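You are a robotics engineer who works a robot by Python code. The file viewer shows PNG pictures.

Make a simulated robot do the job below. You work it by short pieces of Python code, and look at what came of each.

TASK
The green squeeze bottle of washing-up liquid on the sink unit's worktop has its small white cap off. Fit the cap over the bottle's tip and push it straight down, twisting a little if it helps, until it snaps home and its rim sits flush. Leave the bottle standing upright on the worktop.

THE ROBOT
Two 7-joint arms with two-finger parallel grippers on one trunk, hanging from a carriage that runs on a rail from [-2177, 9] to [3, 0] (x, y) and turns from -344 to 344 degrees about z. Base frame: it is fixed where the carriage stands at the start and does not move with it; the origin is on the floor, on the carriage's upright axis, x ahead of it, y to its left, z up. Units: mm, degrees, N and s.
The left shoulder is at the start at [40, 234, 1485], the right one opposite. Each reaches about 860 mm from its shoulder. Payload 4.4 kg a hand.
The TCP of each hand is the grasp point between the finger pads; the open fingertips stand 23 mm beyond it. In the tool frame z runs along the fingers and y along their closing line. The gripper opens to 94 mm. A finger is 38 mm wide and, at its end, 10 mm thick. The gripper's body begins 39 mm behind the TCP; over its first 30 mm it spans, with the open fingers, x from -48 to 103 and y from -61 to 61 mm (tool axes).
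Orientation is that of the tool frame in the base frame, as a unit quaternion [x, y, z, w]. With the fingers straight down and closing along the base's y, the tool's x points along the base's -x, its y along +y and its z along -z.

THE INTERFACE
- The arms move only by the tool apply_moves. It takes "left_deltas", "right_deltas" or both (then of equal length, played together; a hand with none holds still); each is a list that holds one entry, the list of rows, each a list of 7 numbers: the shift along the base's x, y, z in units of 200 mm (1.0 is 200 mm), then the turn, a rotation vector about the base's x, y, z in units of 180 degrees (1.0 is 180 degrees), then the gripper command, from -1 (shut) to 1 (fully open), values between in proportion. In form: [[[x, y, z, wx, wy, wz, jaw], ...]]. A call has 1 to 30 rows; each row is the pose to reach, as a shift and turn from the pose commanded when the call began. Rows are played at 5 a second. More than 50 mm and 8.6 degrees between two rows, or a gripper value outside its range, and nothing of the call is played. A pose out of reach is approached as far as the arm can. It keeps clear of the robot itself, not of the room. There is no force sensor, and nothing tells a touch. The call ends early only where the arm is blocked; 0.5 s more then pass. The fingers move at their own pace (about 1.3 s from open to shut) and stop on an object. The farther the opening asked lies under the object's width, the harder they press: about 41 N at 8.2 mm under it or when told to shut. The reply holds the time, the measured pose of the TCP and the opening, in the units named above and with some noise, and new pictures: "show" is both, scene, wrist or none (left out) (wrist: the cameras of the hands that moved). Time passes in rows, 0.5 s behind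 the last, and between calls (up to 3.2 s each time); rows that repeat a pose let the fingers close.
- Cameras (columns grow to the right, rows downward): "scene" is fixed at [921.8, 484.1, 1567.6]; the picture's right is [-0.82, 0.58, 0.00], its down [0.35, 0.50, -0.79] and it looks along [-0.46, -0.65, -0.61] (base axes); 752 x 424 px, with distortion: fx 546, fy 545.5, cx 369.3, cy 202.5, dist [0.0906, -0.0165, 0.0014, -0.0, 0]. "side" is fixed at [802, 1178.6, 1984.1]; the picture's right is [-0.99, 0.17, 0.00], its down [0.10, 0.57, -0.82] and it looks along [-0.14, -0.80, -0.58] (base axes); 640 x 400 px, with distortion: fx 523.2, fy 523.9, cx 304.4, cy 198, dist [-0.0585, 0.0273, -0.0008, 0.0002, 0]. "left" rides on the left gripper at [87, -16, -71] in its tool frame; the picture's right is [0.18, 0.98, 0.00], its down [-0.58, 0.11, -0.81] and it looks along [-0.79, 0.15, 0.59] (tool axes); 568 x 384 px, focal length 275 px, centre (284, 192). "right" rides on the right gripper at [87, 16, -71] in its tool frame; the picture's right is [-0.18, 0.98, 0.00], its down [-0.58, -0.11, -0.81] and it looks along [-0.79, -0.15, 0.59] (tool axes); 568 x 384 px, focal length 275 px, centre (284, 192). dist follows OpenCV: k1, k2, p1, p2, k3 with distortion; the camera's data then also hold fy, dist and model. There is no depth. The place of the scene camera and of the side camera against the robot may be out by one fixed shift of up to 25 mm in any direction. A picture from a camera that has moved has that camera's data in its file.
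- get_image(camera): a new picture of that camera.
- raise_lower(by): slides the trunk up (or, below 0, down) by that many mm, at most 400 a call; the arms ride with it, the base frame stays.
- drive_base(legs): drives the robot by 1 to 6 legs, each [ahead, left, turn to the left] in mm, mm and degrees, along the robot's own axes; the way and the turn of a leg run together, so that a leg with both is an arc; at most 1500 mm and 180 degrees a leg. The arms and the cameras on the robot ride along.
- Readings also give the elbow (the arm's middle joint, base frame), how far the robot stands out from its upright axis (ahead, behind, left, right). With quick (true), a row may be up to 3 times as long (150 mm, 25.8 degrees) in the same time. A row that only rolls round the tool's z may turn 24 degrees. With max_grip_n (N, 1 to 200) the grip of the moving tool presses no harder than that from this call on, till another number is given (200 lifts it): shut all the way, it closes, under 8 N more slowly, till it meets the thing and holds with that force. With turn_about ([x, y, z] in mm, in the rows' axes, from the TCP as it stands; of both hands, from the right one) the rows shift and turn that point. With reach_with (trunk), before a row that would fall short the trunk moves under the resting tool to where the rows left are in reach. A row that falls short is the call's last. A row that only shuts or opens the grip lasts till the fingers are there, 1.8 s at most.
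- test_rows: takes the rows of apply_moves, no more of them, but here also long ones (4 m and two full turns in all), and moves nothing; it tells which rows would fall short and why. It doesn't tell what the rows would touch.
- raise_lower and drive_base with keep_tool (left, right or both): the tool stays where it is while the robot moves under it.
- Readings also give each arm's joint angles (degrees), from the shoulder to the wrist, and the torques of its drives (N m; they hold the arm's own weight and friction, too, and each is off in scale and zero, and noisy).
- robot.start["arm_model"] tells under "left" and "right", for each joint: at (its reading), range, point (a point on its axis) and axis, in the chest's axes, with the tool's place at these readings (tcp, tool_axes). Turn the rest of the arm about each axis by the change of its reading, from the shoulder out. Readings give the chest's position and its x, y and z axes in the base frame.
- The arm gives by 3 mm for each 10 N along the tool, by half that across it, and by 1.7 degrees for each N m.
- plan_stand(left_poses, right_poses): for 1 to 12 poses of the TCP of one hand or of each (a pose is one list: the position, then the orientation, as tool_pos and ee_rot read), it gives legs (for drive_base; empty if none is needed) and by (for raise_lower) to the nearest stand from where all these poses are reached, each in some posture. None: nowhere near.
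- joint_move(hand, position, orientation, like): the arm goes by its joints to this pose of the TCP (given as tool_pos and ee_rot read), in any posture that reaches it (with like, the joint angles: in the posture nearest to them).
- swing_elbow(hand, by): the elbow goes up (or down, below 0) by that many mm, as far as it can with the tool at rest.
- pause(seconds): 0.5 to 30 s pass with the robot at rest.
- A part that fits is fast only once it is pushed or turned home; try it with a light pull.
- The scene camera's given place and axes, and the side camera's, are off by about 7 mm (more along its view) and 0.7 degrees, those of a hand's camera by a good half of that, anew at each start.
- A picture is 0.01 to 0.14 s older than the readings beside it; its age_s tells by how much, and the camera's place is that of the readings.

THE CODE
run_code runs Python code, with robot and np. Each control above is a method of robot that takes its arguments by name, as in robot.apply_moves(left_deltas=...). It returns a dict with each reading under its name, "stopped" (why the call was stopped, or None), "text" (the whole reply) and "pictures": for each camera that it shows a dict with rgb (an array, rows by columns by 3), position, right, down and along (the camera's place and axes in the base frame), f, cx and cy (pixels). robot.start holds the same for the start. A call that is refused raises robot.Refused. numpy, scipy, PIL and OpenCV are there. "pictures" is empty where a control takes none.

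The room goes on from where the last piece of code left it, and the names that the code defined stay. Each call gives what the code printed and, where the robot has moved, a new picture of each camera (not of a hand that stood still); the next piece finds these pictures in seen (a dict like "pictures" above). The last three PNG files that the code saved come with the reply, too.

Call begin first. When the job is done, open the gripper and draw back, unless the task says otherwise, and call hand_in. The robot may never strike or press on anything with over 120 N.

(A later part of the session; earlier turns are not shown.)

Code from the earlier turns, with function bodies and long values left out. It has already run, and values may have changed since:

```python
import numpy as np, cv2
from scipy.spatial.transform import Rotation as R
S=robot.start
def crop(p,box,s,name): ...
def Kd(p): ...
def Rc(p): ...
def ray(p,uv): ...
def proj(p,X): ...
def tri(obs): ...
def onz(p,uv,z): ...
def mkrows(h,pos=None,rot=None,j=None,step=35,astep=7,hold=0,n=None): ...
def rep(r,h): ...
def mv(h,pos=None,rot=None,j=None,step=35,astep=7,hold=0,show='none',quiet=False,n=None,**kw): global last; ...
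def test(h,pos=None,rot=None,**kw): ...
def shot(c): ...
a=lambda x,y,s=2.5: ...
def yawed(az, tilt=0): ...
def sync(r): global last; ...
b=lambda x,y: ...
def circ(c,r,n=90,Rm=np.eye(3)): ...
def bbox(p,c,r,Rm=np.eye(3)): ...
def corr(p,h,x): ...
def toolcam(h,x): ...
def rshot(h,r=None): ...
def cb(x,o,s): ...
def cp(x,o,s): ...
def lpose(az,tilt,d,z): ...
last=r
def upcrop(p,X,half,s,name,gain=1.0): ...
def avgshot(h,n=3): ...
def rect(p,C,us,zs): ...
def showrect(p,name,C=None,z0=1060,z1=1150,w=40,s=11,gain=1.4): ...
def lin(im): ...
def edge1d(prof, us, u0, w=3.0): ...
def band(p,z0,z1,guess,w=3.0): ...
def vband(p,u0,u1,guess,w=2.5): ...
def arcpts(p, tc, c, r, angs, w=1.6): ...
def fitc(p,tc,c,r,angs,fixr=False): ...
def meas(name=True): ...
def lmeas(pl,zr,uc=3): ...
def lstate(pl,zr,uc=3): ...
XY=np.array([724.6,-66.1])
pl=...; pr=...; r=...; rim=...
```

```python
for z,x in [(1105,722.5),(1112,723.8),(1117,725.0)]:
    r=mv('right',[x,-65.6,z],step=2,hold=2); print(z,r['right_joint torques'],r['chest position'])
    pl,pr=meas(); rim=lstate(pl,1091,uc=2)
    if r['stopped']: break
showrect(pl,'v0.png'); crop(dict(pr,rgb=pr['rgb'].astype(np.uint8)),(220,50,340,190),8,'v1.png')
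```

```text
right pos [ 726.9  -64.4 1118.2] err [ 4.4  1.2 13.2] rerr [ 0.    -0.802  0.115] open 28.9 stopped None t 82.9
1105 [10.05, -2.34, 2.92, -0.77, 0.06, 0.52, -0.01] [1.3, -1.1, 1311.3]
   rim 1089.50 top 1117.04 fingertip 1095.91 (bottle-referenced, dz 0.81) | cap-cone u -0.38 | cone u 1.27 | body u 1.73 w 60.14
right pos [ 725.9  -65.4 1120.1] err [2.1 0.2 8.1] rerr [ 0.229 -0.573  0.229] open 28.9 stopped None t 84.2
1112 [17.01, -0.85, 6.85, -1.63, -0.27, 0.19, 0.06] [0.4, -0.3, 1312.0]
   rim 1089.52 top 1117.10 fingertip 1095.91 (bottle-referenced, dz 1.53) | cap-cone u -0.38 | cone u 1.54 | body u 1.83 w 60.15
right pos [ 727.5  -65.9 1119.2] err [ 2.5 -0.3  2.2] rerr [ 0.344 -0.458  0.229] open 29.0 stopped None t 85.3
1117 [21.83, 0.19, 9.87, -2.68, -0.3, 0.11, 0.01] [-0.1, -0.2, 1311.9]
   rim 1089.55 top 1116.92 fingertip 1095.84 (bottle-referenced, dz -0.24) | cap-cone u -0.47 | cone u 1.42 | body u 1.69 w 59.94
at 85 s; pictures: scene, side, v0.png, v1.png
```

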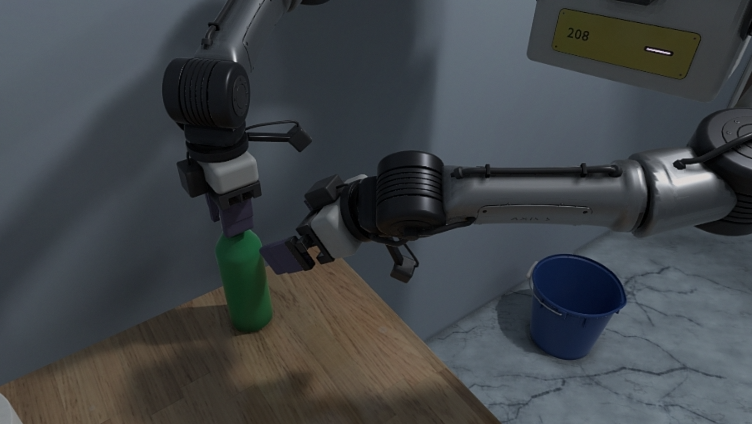

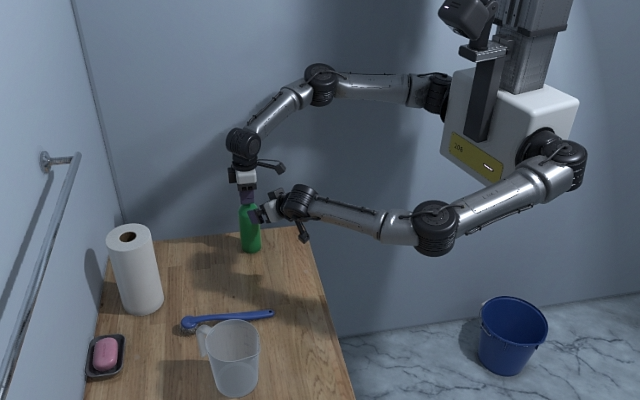

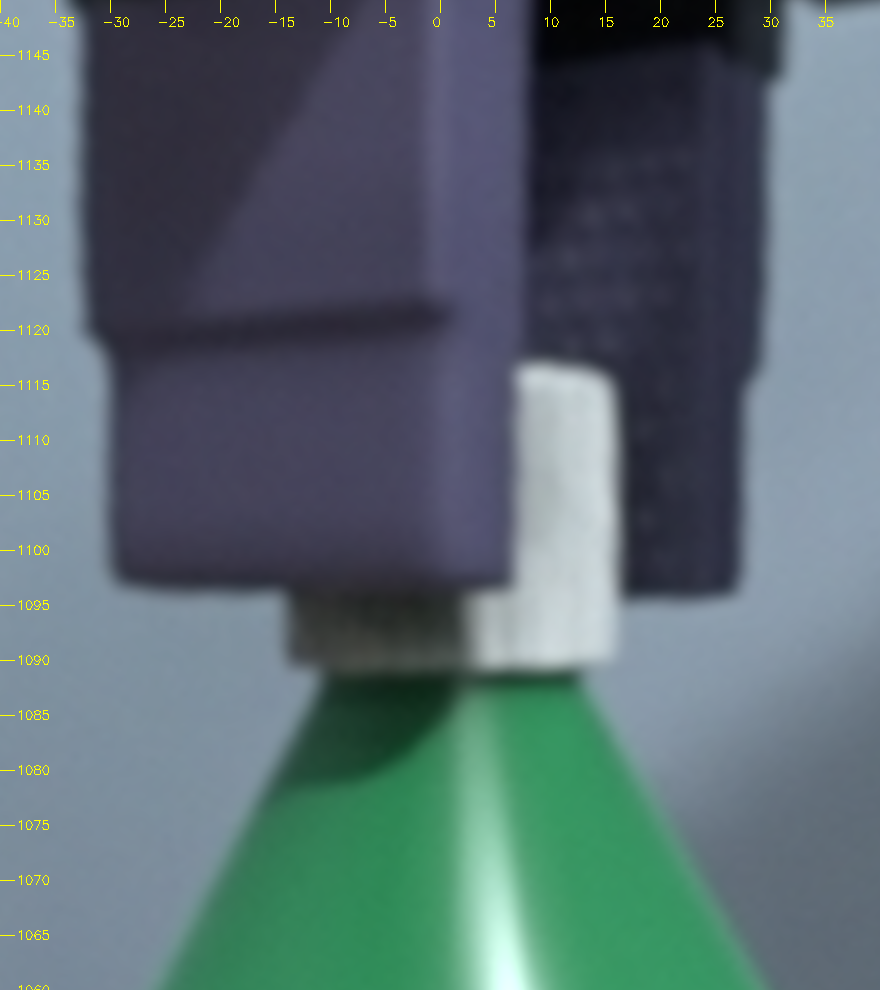

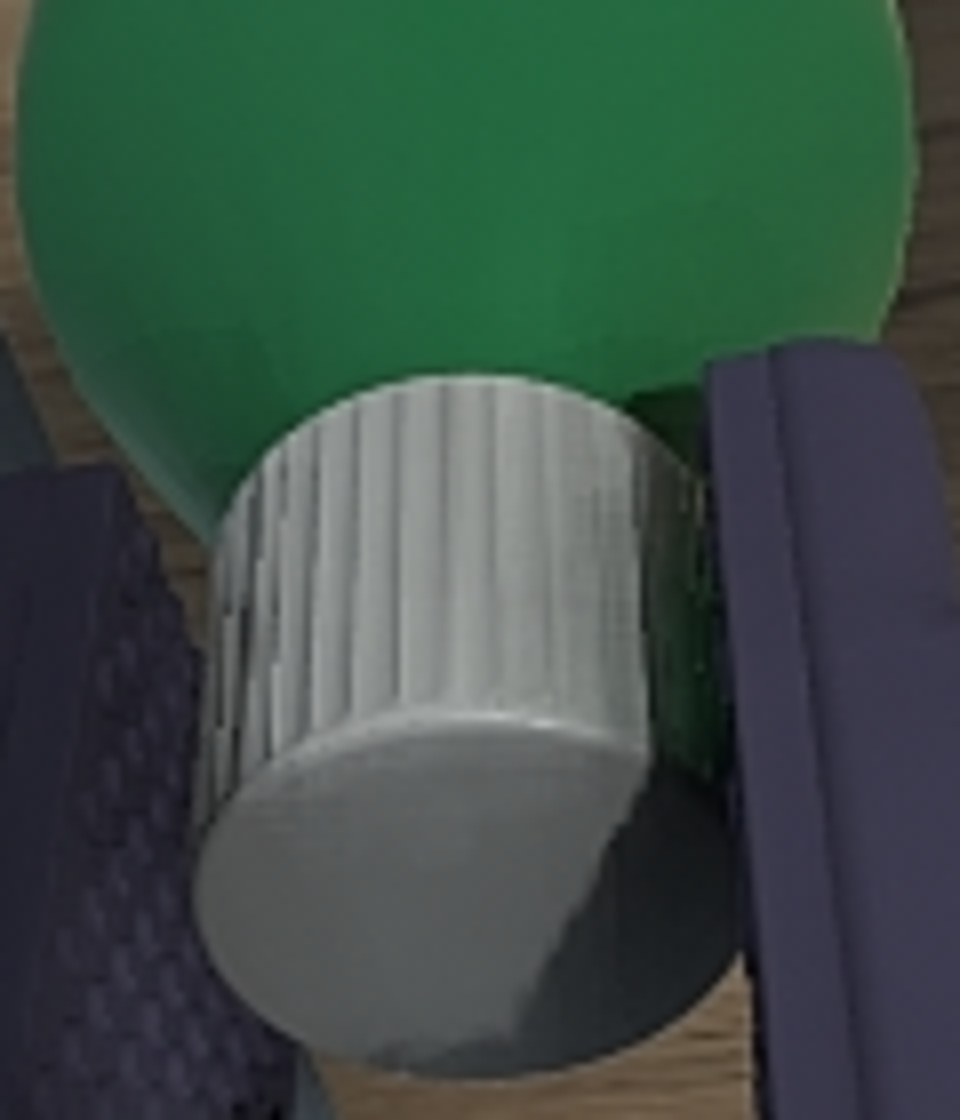

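```python
r=mv('right',[724.6,-65.8,1118],hold=1)
r=mv('right',j=-0.2,hold=3)
r=mv('right',j=0.3,hold=3)
pr0=avgshot('right')
r=mv('right',[724.6,-65.8,1165],step=10,hold=2)
pl,pr=meas()
showrect(pl,'v0.png'); crop(dict(pr0,rgb=pr0['rgb'].astype(np.uint8)),(220,50,340,190),8,'v1.png')
def free(pl,uc=3):
    co=band(pl,1069.5,1070.5,[uc-22,uc+22],4); dz=(co[1]-co[0]-43.82)/1.14; uc=np.mean(co)
    lo=band(pl,1093+dz,1097+dz,[uc-15,uc+15]); hi=band(pl,1108+dz,1112+dz,[uc-15,uc+15]); bo=band(pl,1025,1035,[uc-30,uc+30],5)
    print('dz %.2f cone u %.2f body u %.2f cap lo %.2f hi %.2f'%(dz,uc,np.mean(bo),np.mean(lo),np.mean(hi)))
    print('rim',[round(vband(pl,uc+u-1.5,uc+u+1.5,1089+dz,3)-dz,2) for u in (-9,-4,0,4,9)],'top',[round(vband(pl,uc+u-1.5,uc+u+1.5,1116.5+dz,3)-dz,2) for u in (-9,-4,0,4,9)])
free(pl)
```

```text
right pos [ 727.4  -66.4 1119.2] err [ 2.8 -0.6  1.2] rerr [ 0.229 -0.344  0.344] open 29.0 stopped None t 85.8
right pos [ 724.2  -66.8 1116.4] err [-0.4 -1.  -1.6] rerr [0.115 0.    0.115] open 37.4 stopped None t 87.2
right pos [ 724.2  -66.7 1116.5] err [-0.4 -0.9 -1.5] rerr [0.115 0.    0.115] open 61.4 stopped None t 88.8
right pos [ 723.1  -66.1 1163.2] err [-1.5 -0.3 -1.8] rerr [0.115 0.    0.115] open 61.4 stopped None t 90.3
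dz -0.63 cone u 3.46 body u 3.56 cap lo 4.29 hi 4.14
rim [1089.27, 1089.2, 1089.28, 1089.3, 1089.29] top [1117.11, 1117.14, 1117.23, 1117.2, 1116.91]
at 90 s; pictures: scene, right, side, v0.png, v1.png
```

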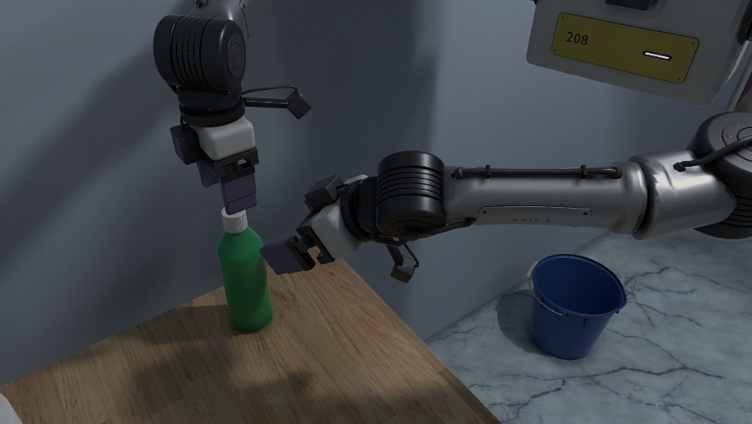

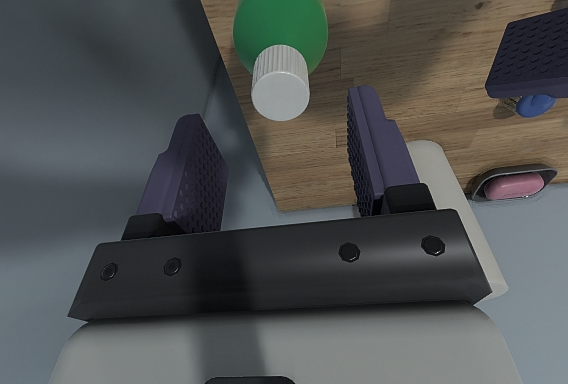

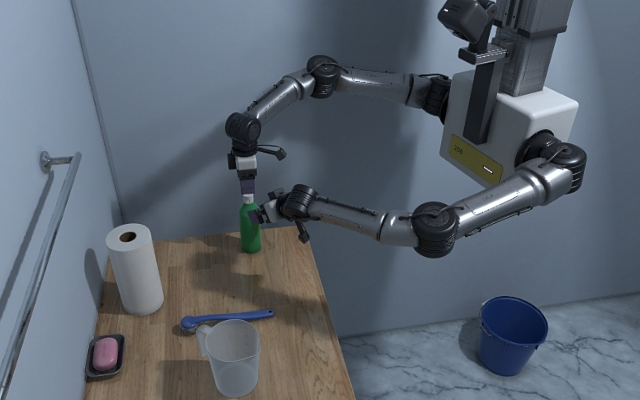

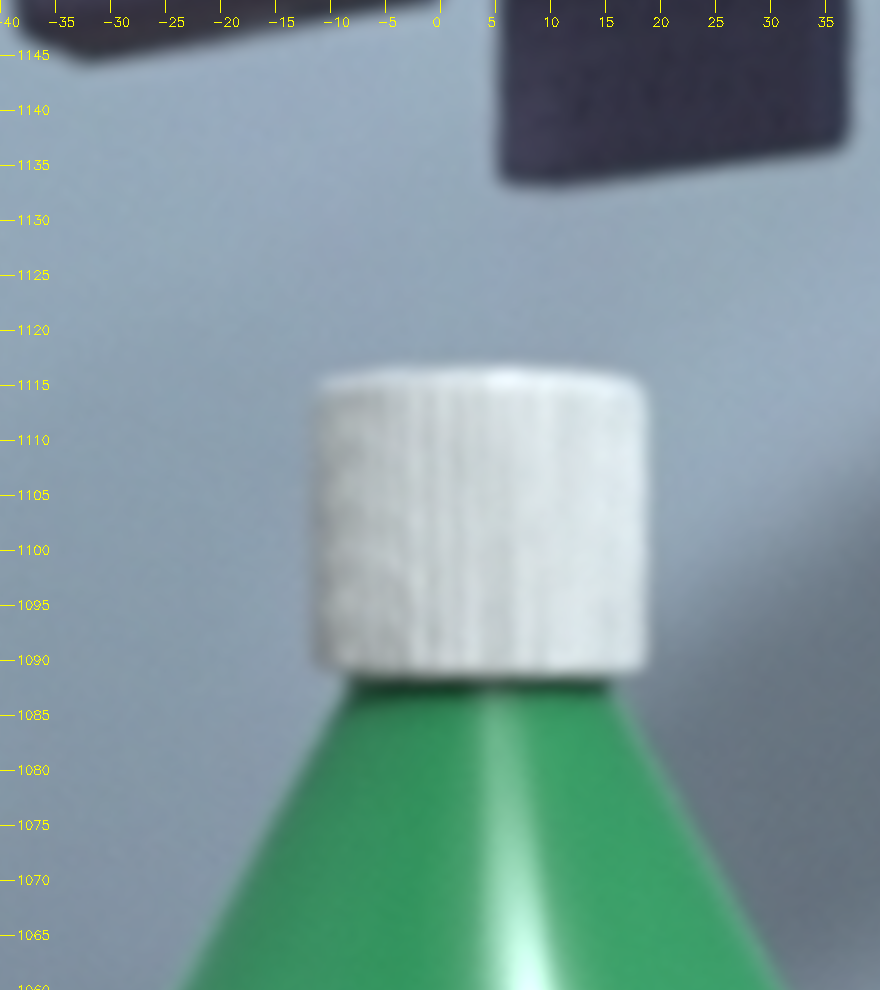

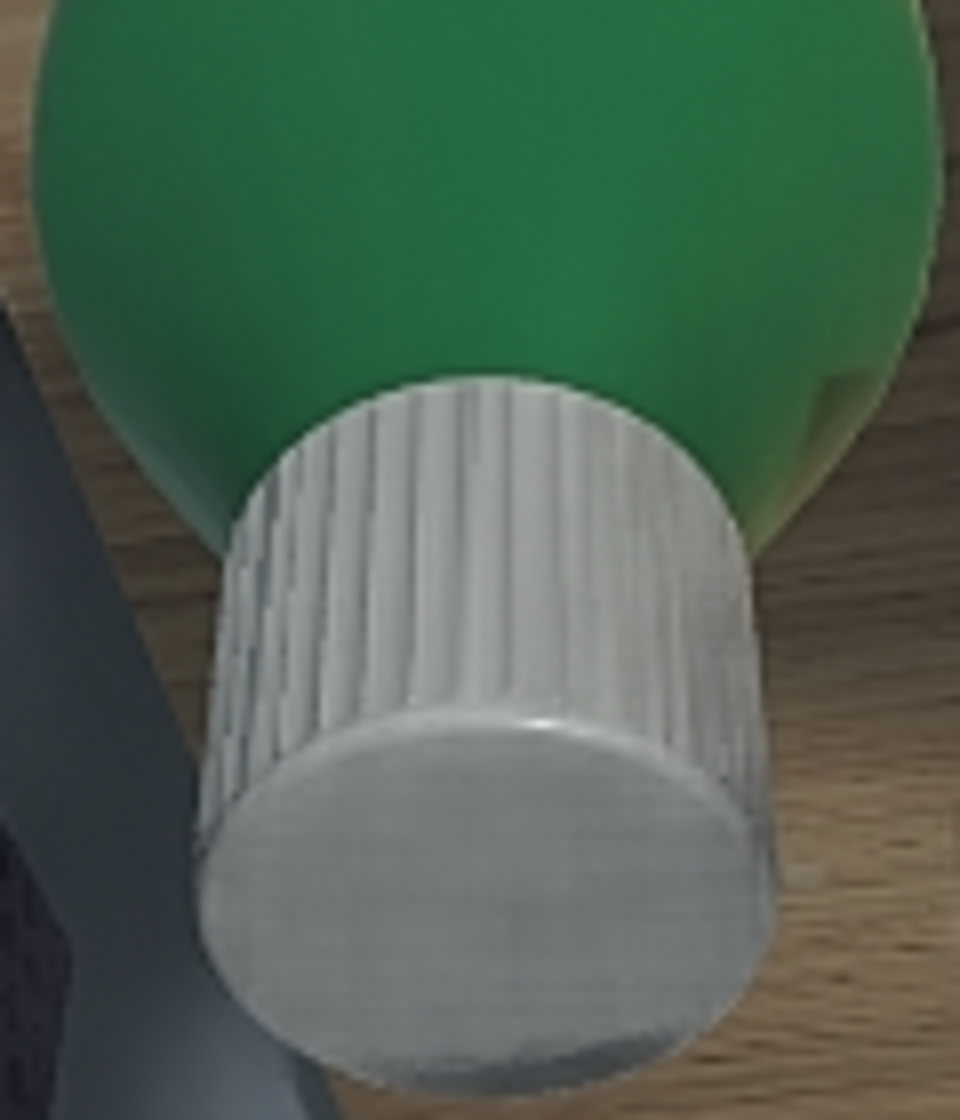

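```python
M=S['arm_model']['right']
def fk(q):
    T=np.eye(4); ax=[];pt=[]
    for i in range(7):
        a_=np.array(M['axis'][i]); a_/=np.linalg.norm(a_); p_=np.array(M['point'][i])
        ax.append(T[:3,:3]@a_); pt.append(T[:3,:3]@p_+T[:3,3])
        Rm=R.from_rotvec(a_*np.radians(q[i]-M['at'][i])).as_matrix(); D=np.eye(4); D[:3,:3]=Rm; D[:3,3]=p_-Rm@p_; T=T@D
    return np.array(ax),np.array(pt),T[:3,:3]@np.array(M['tcp'])+T[:3,3]
q=last['right_joint angles']; ax,pt,tcp=fk(q); print(q,tcp,last['right_joint torques'])
J=np.array([np.cross(a_,(tcp-p_)/1000) for a_,p_ in zip(ax,pt)]); print(J)
t0=np.array([24.1,-0.95,11.35,-3.0,-0.34,0.26,0.03])
for nm,t in [('first push',[13.2,0.25,2.74,-1.63,-0.99,0.55,-0.01]),('second push',[4.6,-1.33,-2.26,0.68,-0.49,1.04,-0.02]),('pull',[26.45,-0.56,13.38,-3.59,-0.34,0.28,-0.03])]:
    d=np.array(t)-t0; F=np.linalg.lstsq(J[:4],d[:4],rcond=None)[0]; print(nm,'F',F,'per joint Fz',d[[0,2,3]]/J[[0,2,3],2])
```

```text
[103.3, 29.0, -114.7, 60.6, 109.2, -80.3, 43.7] [ 675.372 -268.821 -140.382] [24.01, -0.95, 11.34, -3.05, -0.34, 0.3, 0.05]
[[ 0.14   0.     0.635]
 [-0.034 -0.586 -0.008]
 [ 0.075  0.247  0.279]
 [-0.189  0.277 -0.111]
 [-0.074  0.142 -0.   ]
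 [ 0.144  0.075  0.   ]
 [-0.    -0.    -0.   ]]
first push F [ -1.475  -3.494 -18.517] per joint Fz [-17.155 -30.891 -12.32 ]
second push F [ -2.473  -1.57  -32.8  ] per joint Fz [-30.691 -48.829 -33.094]
pull F [ 0.472 -0.129  4.182] per joint Fz [3.699 7.283 5.306]
at 90 s; pictures: none, as the robot has not moved
```

```python
r=mv('right',[724.8,-65.0,1120],j=-0.15,step=8,hold=2)
r=mv('right',j=-1,hold=5,max_grip_n=35)
pl,pr=meas(); rim=lstate(pl,1089.5); print(r['right_joint torques'])
r=mv('right',[722.3,-65.2,1107],step=1.5,hold=2); print(r['right_joint torques'])
pl,pr=meas(); rim=lstate(pl,1090)
for az in [-5,0]:
    r=mv('right',rot=yawed(az),astep=1.5,hold=2); print(r['right_joint torques'])
pl,pr=meas(); rim=lstate(pl,1090)
showrect(pl,'v0.png')
r=mv('right',[724.8,-65.2,1119],step=2,hold=2); pl,pr=meas(); rim=lstate(pl,1090); print(r['right_joint torques'])
r=mv('right',[724.8,-65.2,1126],step=1.5,hold=4); pl,pr=meas(); rim=lstate(pl,1093.5); print(r['right_joint torques'])
showrect(pl,'v1.png')
```

```text
right pos [ 725.8  -65.2 1120. ] err [ 1.  -0.2  0. ] rerr [0.115 0.    0.115] open 40.2 stopped None t 92.1
right pos [ 725.7  -65.2 1119.8] err [ 0.9 -0.2 -0.2] rerr [0.115 0.    0.115] open 28.8 stopped None t 94.3
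   rim 1089.25 top 1117.06 fingertip 1096.78 (bottle-referenced, dz -0.59) | cap-cone u 0.02 | cone u 3.30 | body u 3.27 w 60.26
[23.7, -1.31, 11.15, -3.31, -0.34, 0.26, -0.03]
right pos [ 726.   -65.1 1119.8] err [ 3.7  0.1 12.8] rerr [ 0.229 -0.344  0.229] open 28.8 stopped None t 96.6
[11.52, -0.49, 2.78, -0.45, -0.56, 0.71, 0.07]
   rim 1089.38 top 1117.25 fingertip 1096.86 (bottle-referenced, dz 0.53) | cap-cone u 0.09 | cone u 3.47 | body u 3.62 w 60.31
right pos [ 725.2  -65.  1119.5] err [ 2.9  0.2 12.5] rerr [ 0.104 -0.234 -0.044] open 28.8 stopped None t 97.9
[11.29, -1.35, 3.03, -0.83, -0.55, 0.8, 0.11]
right pos [ 725.3  -65.2 1119.5] err [ 3.   0.  12.5] rerr [ 0.    -0.115 -0.229] open 28.8 stopped None t 99.2
[11.75, -1.78, 3.28, -1.18, -0.52, 0.63, -0.08]
   rim 1089.18 top 1116.98 fingertip 1096.74 (bottle-referenced, dz 0.83) | cap-cone u -0.07 | cone u 2.76 | body u 2.81 w 60.37
right pos [ 724.6  -64.7 1118.7] err [-0.2  0.5 -0.3] rerr [ 0.    -0.229 -0.115] open 28.8 stopped None t 101.1
   rim 1089.21 top 1117.35 fingertip 1096.90 (bottle-referenced, dz 0.16) | cap-cone u 0.12 | cone u 3.47 | body u 3.54 w 60.53
[22.48, -0.42, 10.72, -2.59, -0.26, -0.03, -0.01]
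right pos [ 724.3  -65.2 1124.6] err [-0.5  0.  -1.4] rerr [-0.344  0.    -0.229] open 28.8 stopped None t 103.0
   rim 1090.36 top 1118.48 fingertip 1097.68 (bottle-referenced, dz 4.24) | cap-cone u -0.02 | cone u 3.68 | body u 4.37 w 60.42
[26.09, -0.76, 13.06, -3.5, -0.38, 0.28, 0.0]
at 103 s; pictures: scene, right, side, v0.png, v1.png
```

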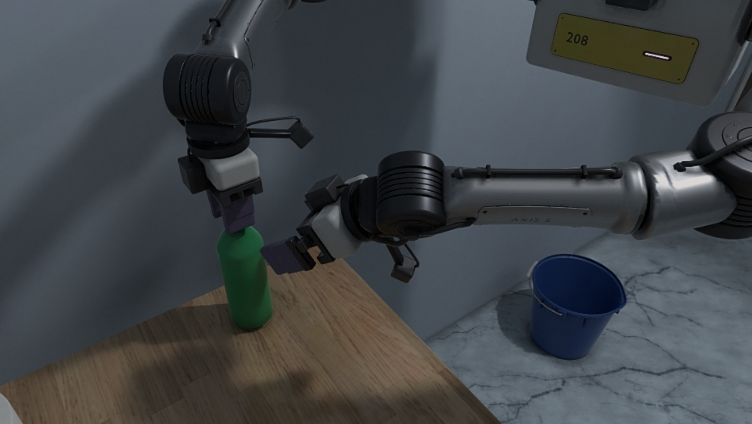

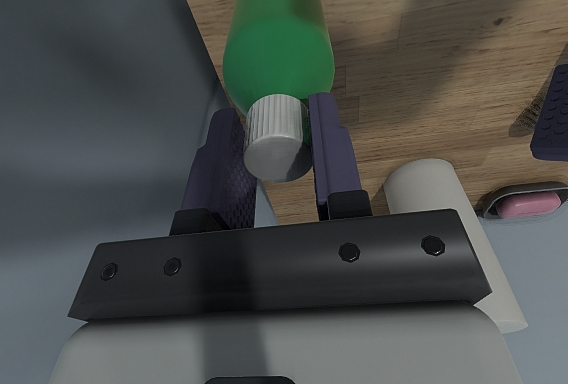

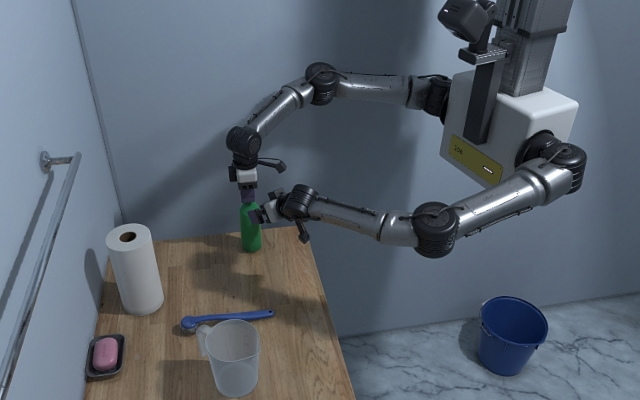

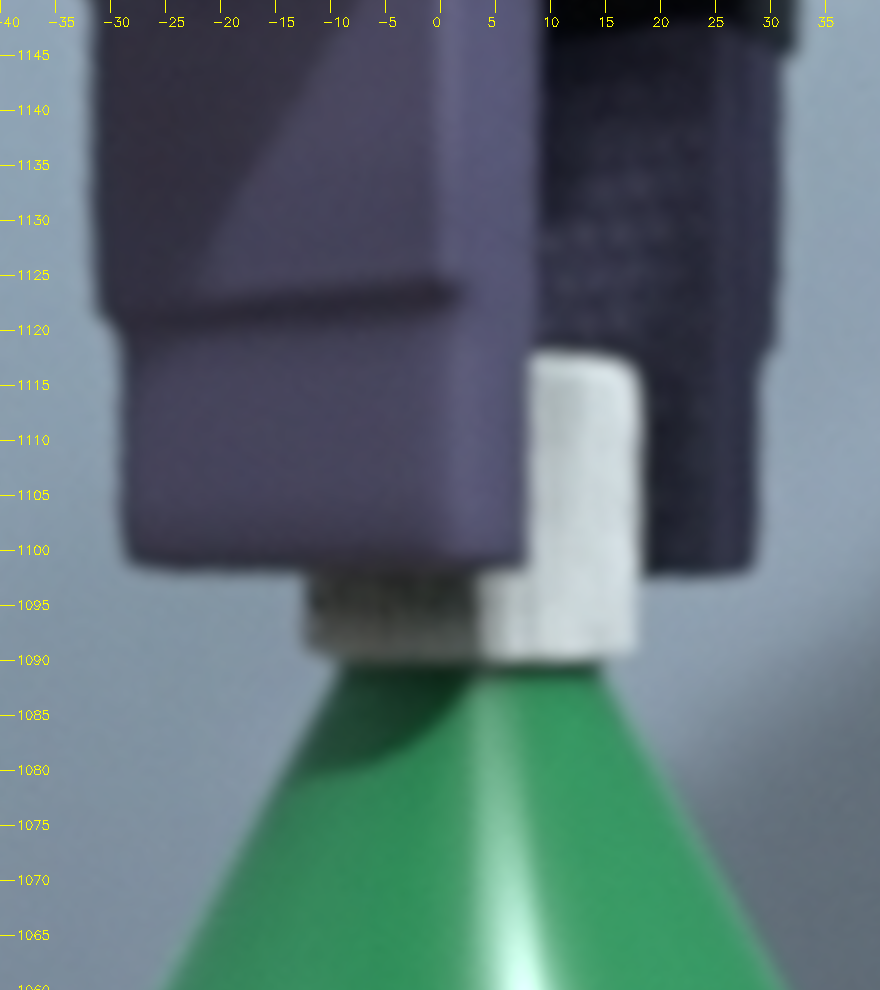

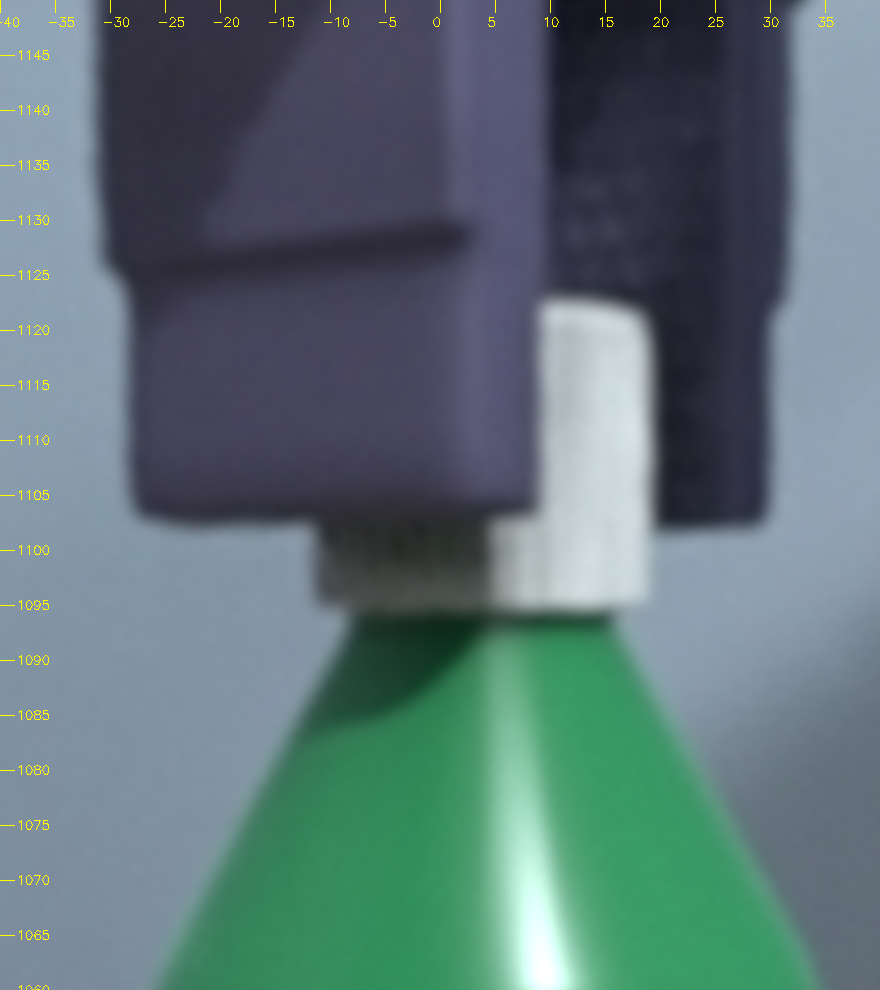

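```python
r=mv('right',[724.8,-65.2,1118],step=1.2,hold=1)
r=mv('right',[723.0,-65.2,1109],step=1.5,hold=2); pl,pr=meas(); rim=lstate(pl,1090)
r=mv('right',[724.8,-65.2,1119],step=2,hold=2); pl,pr=meas(); rim=lstate(pl,1090)
r=mv('right',j=-0.2,hold=3)
r=mv('right',j=1,hold=5)
r=mv('right',[724.8,-65.2,1190],step=12,hold=2)
pl,pr=meas(); free(pl); showrect(pl,'v0.png')
```

```text
right pos [ 725.6  -67.3 1119.6] err [ 0.8 -2.1  1.6] rerr [ 0.     0.115 -0.115] open 28.8 stopped None t 104.8
right pos [ 726.   -66.8 1119.7] err [ 3.  -1.6 10.7] rerr [ 0.115 -0.115  0.   ] open 29.2 stopped None t 106.6
   rim 1089.51 top 1117.16 fingertip 1097.07 (bottle-referenced, dz 0.81) | cap-cone u -0.28 | cone u 3.66 | body u 4.12 w 59.60
right pos [ 724.9  -66.5 1119.5] err [ 0.1 -1.3  0.5] rerr [ 0.115 -0.229  0.   ] open 29.2 stopped None t 108.3
   rim 1089.51 top 1117.57 fingertip 1097.25 (bottle-referenced, dz 0.88) | cap-cone u -0.02 | cone u 4.56 | body u 5.13 w 60.23
right pos [ 724.2  -66.3 1118. ] err [-0.6 -1.1 -1. ] rerr [ 0.115 -0.229  0.   ] open 37.4 stopped None t 109.5
right pos [ 724.2  -66.3 1118.1] err [-0.6 -1.1 -0.9] rerr [ 0.115 -0.229  0.   ] open 93.8 stopped None t 111.9
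right pos [ 727.2  -66.  1190.4] err [ 2.4 -0.8  0.4] rerr [ 0.229 -0.229  0.   ] open 93.8 stopped None t 113.7
dz 0.14 cone u 5.68 body u 6.02 cap lo 6.76 hi 6.58
rim [1090.0, 1089.92, 1090.02, 1090.0, 1089.99] top [1117.79, 1117.83, 1117.89, 1117.92, 1117.67]
at 114 s; pictures: scene, right, side, v0.png
```

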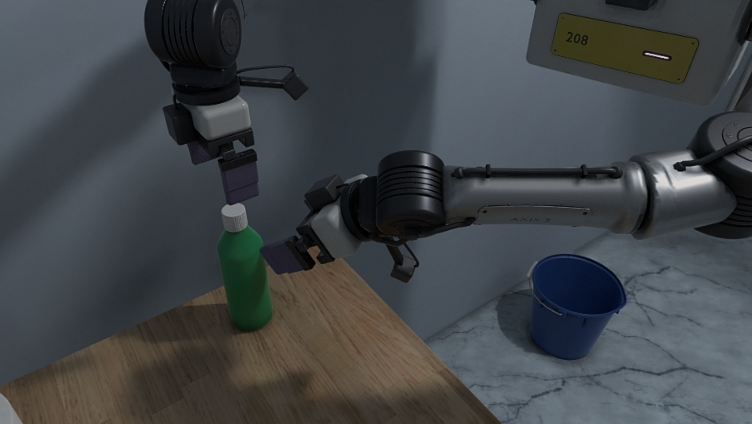

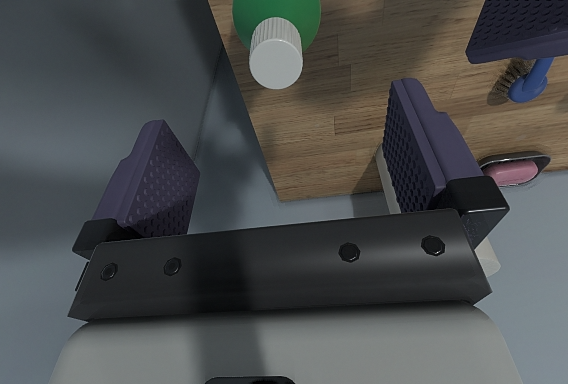

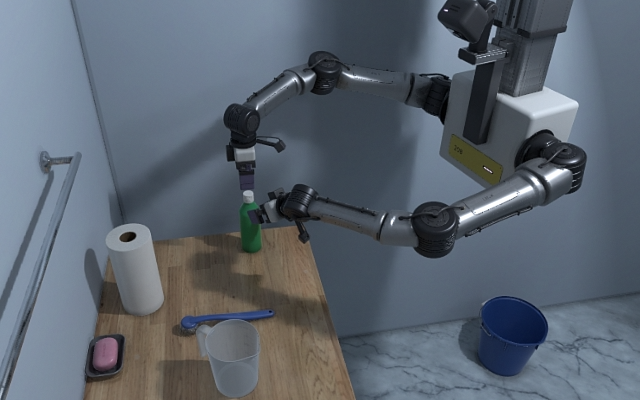

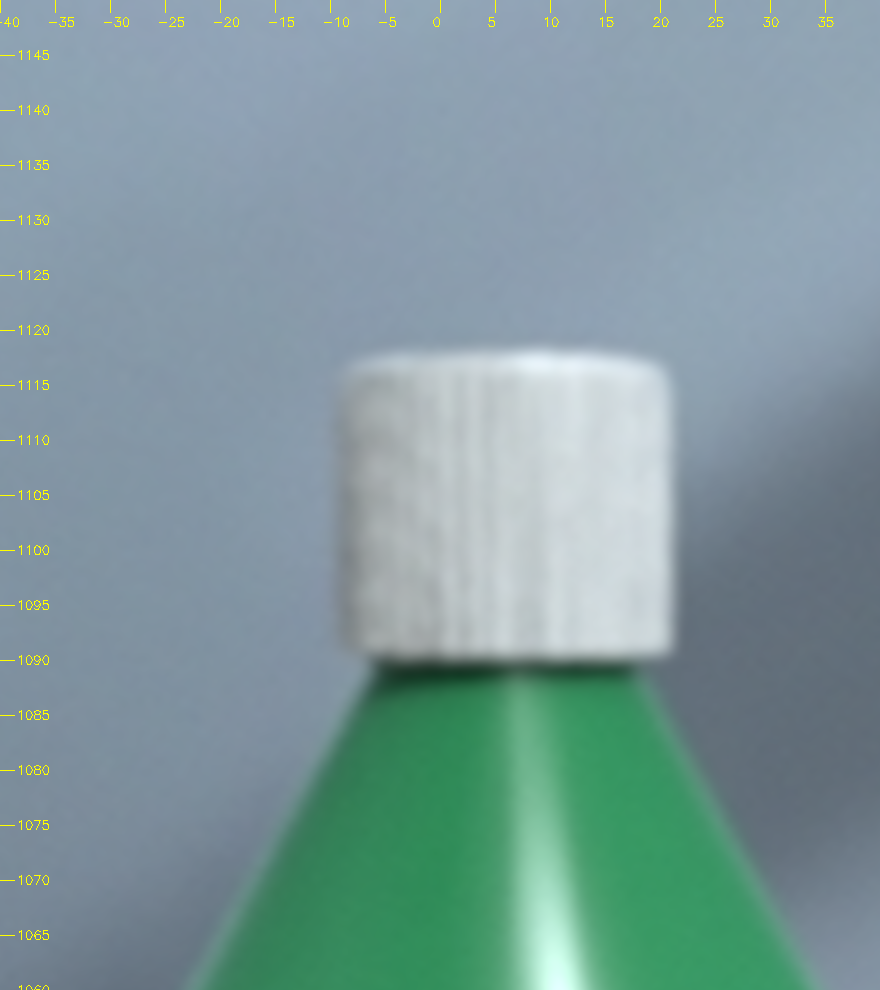

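```python
pos,rot=lpose(-60,55,300,1160); r=mv('left',pos,rot,step=25,hold=1)
r=mv('right',[705,10,1270],step=20,hold=2); print(r['right_elbow'])
robot.pause(seconds=2)
ps=shot('scene'); crop(ps,(190,180,310,345),6,'v0.png')
```

```text
left pos [ 577.5  193.9 1158.6] err [ 0.8   -0.708 -1.4  ] rerr [ 0.07  -0.003  0.13 ] open 94.0 stopped None t 115.8
right pos [ 708.4   10.6 1271.6] err [3.4 0.6 1.6] rerr [ 0.115 -0.229  0.   ] open 93.8 stopped None t 117.4
[464.5, -205.7, 1418.0]
at 119 s; pictures: scene, right, left, side, v0.png
```

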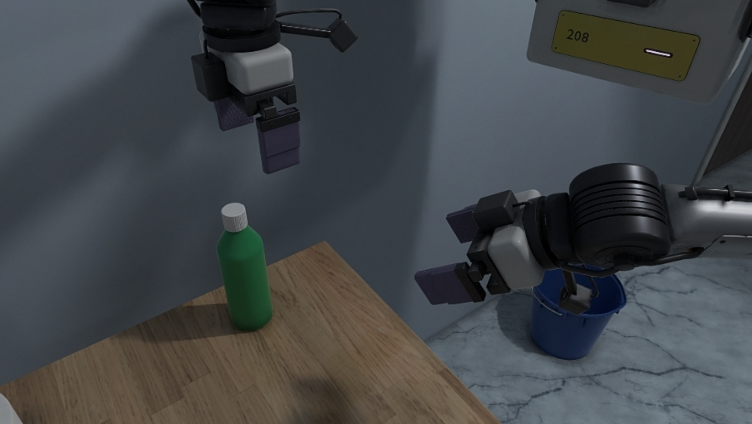

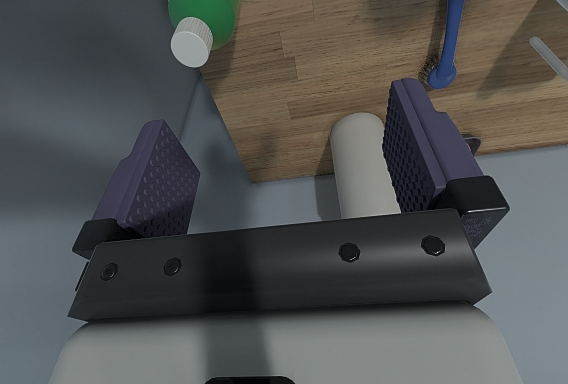

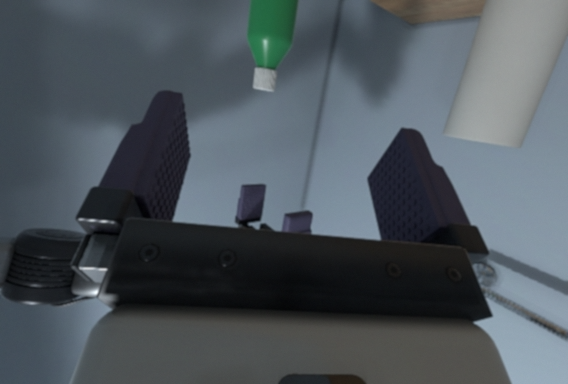

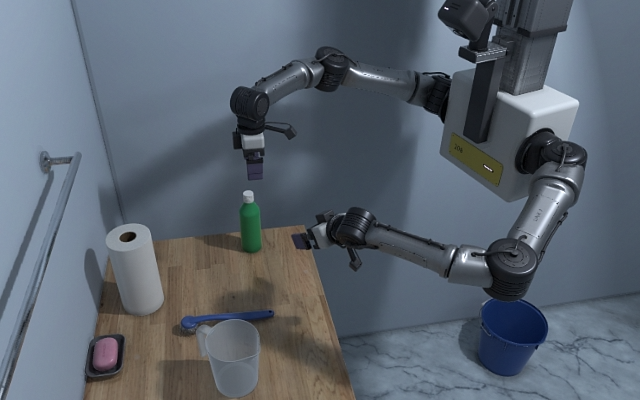

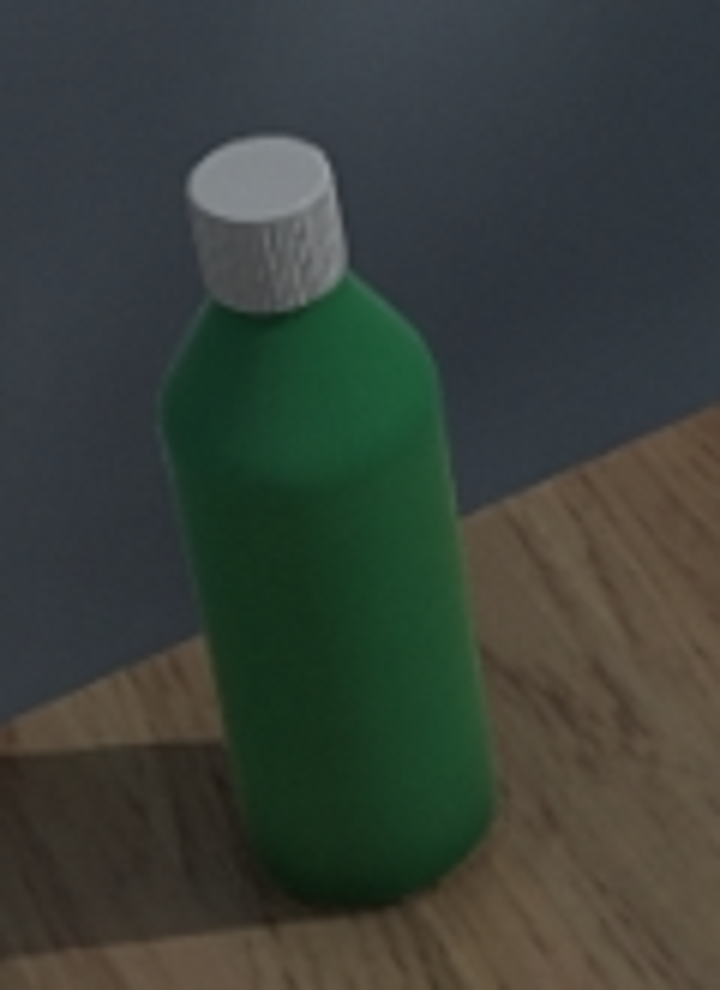

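Request:
hand_in()

```text
Handed in.
```

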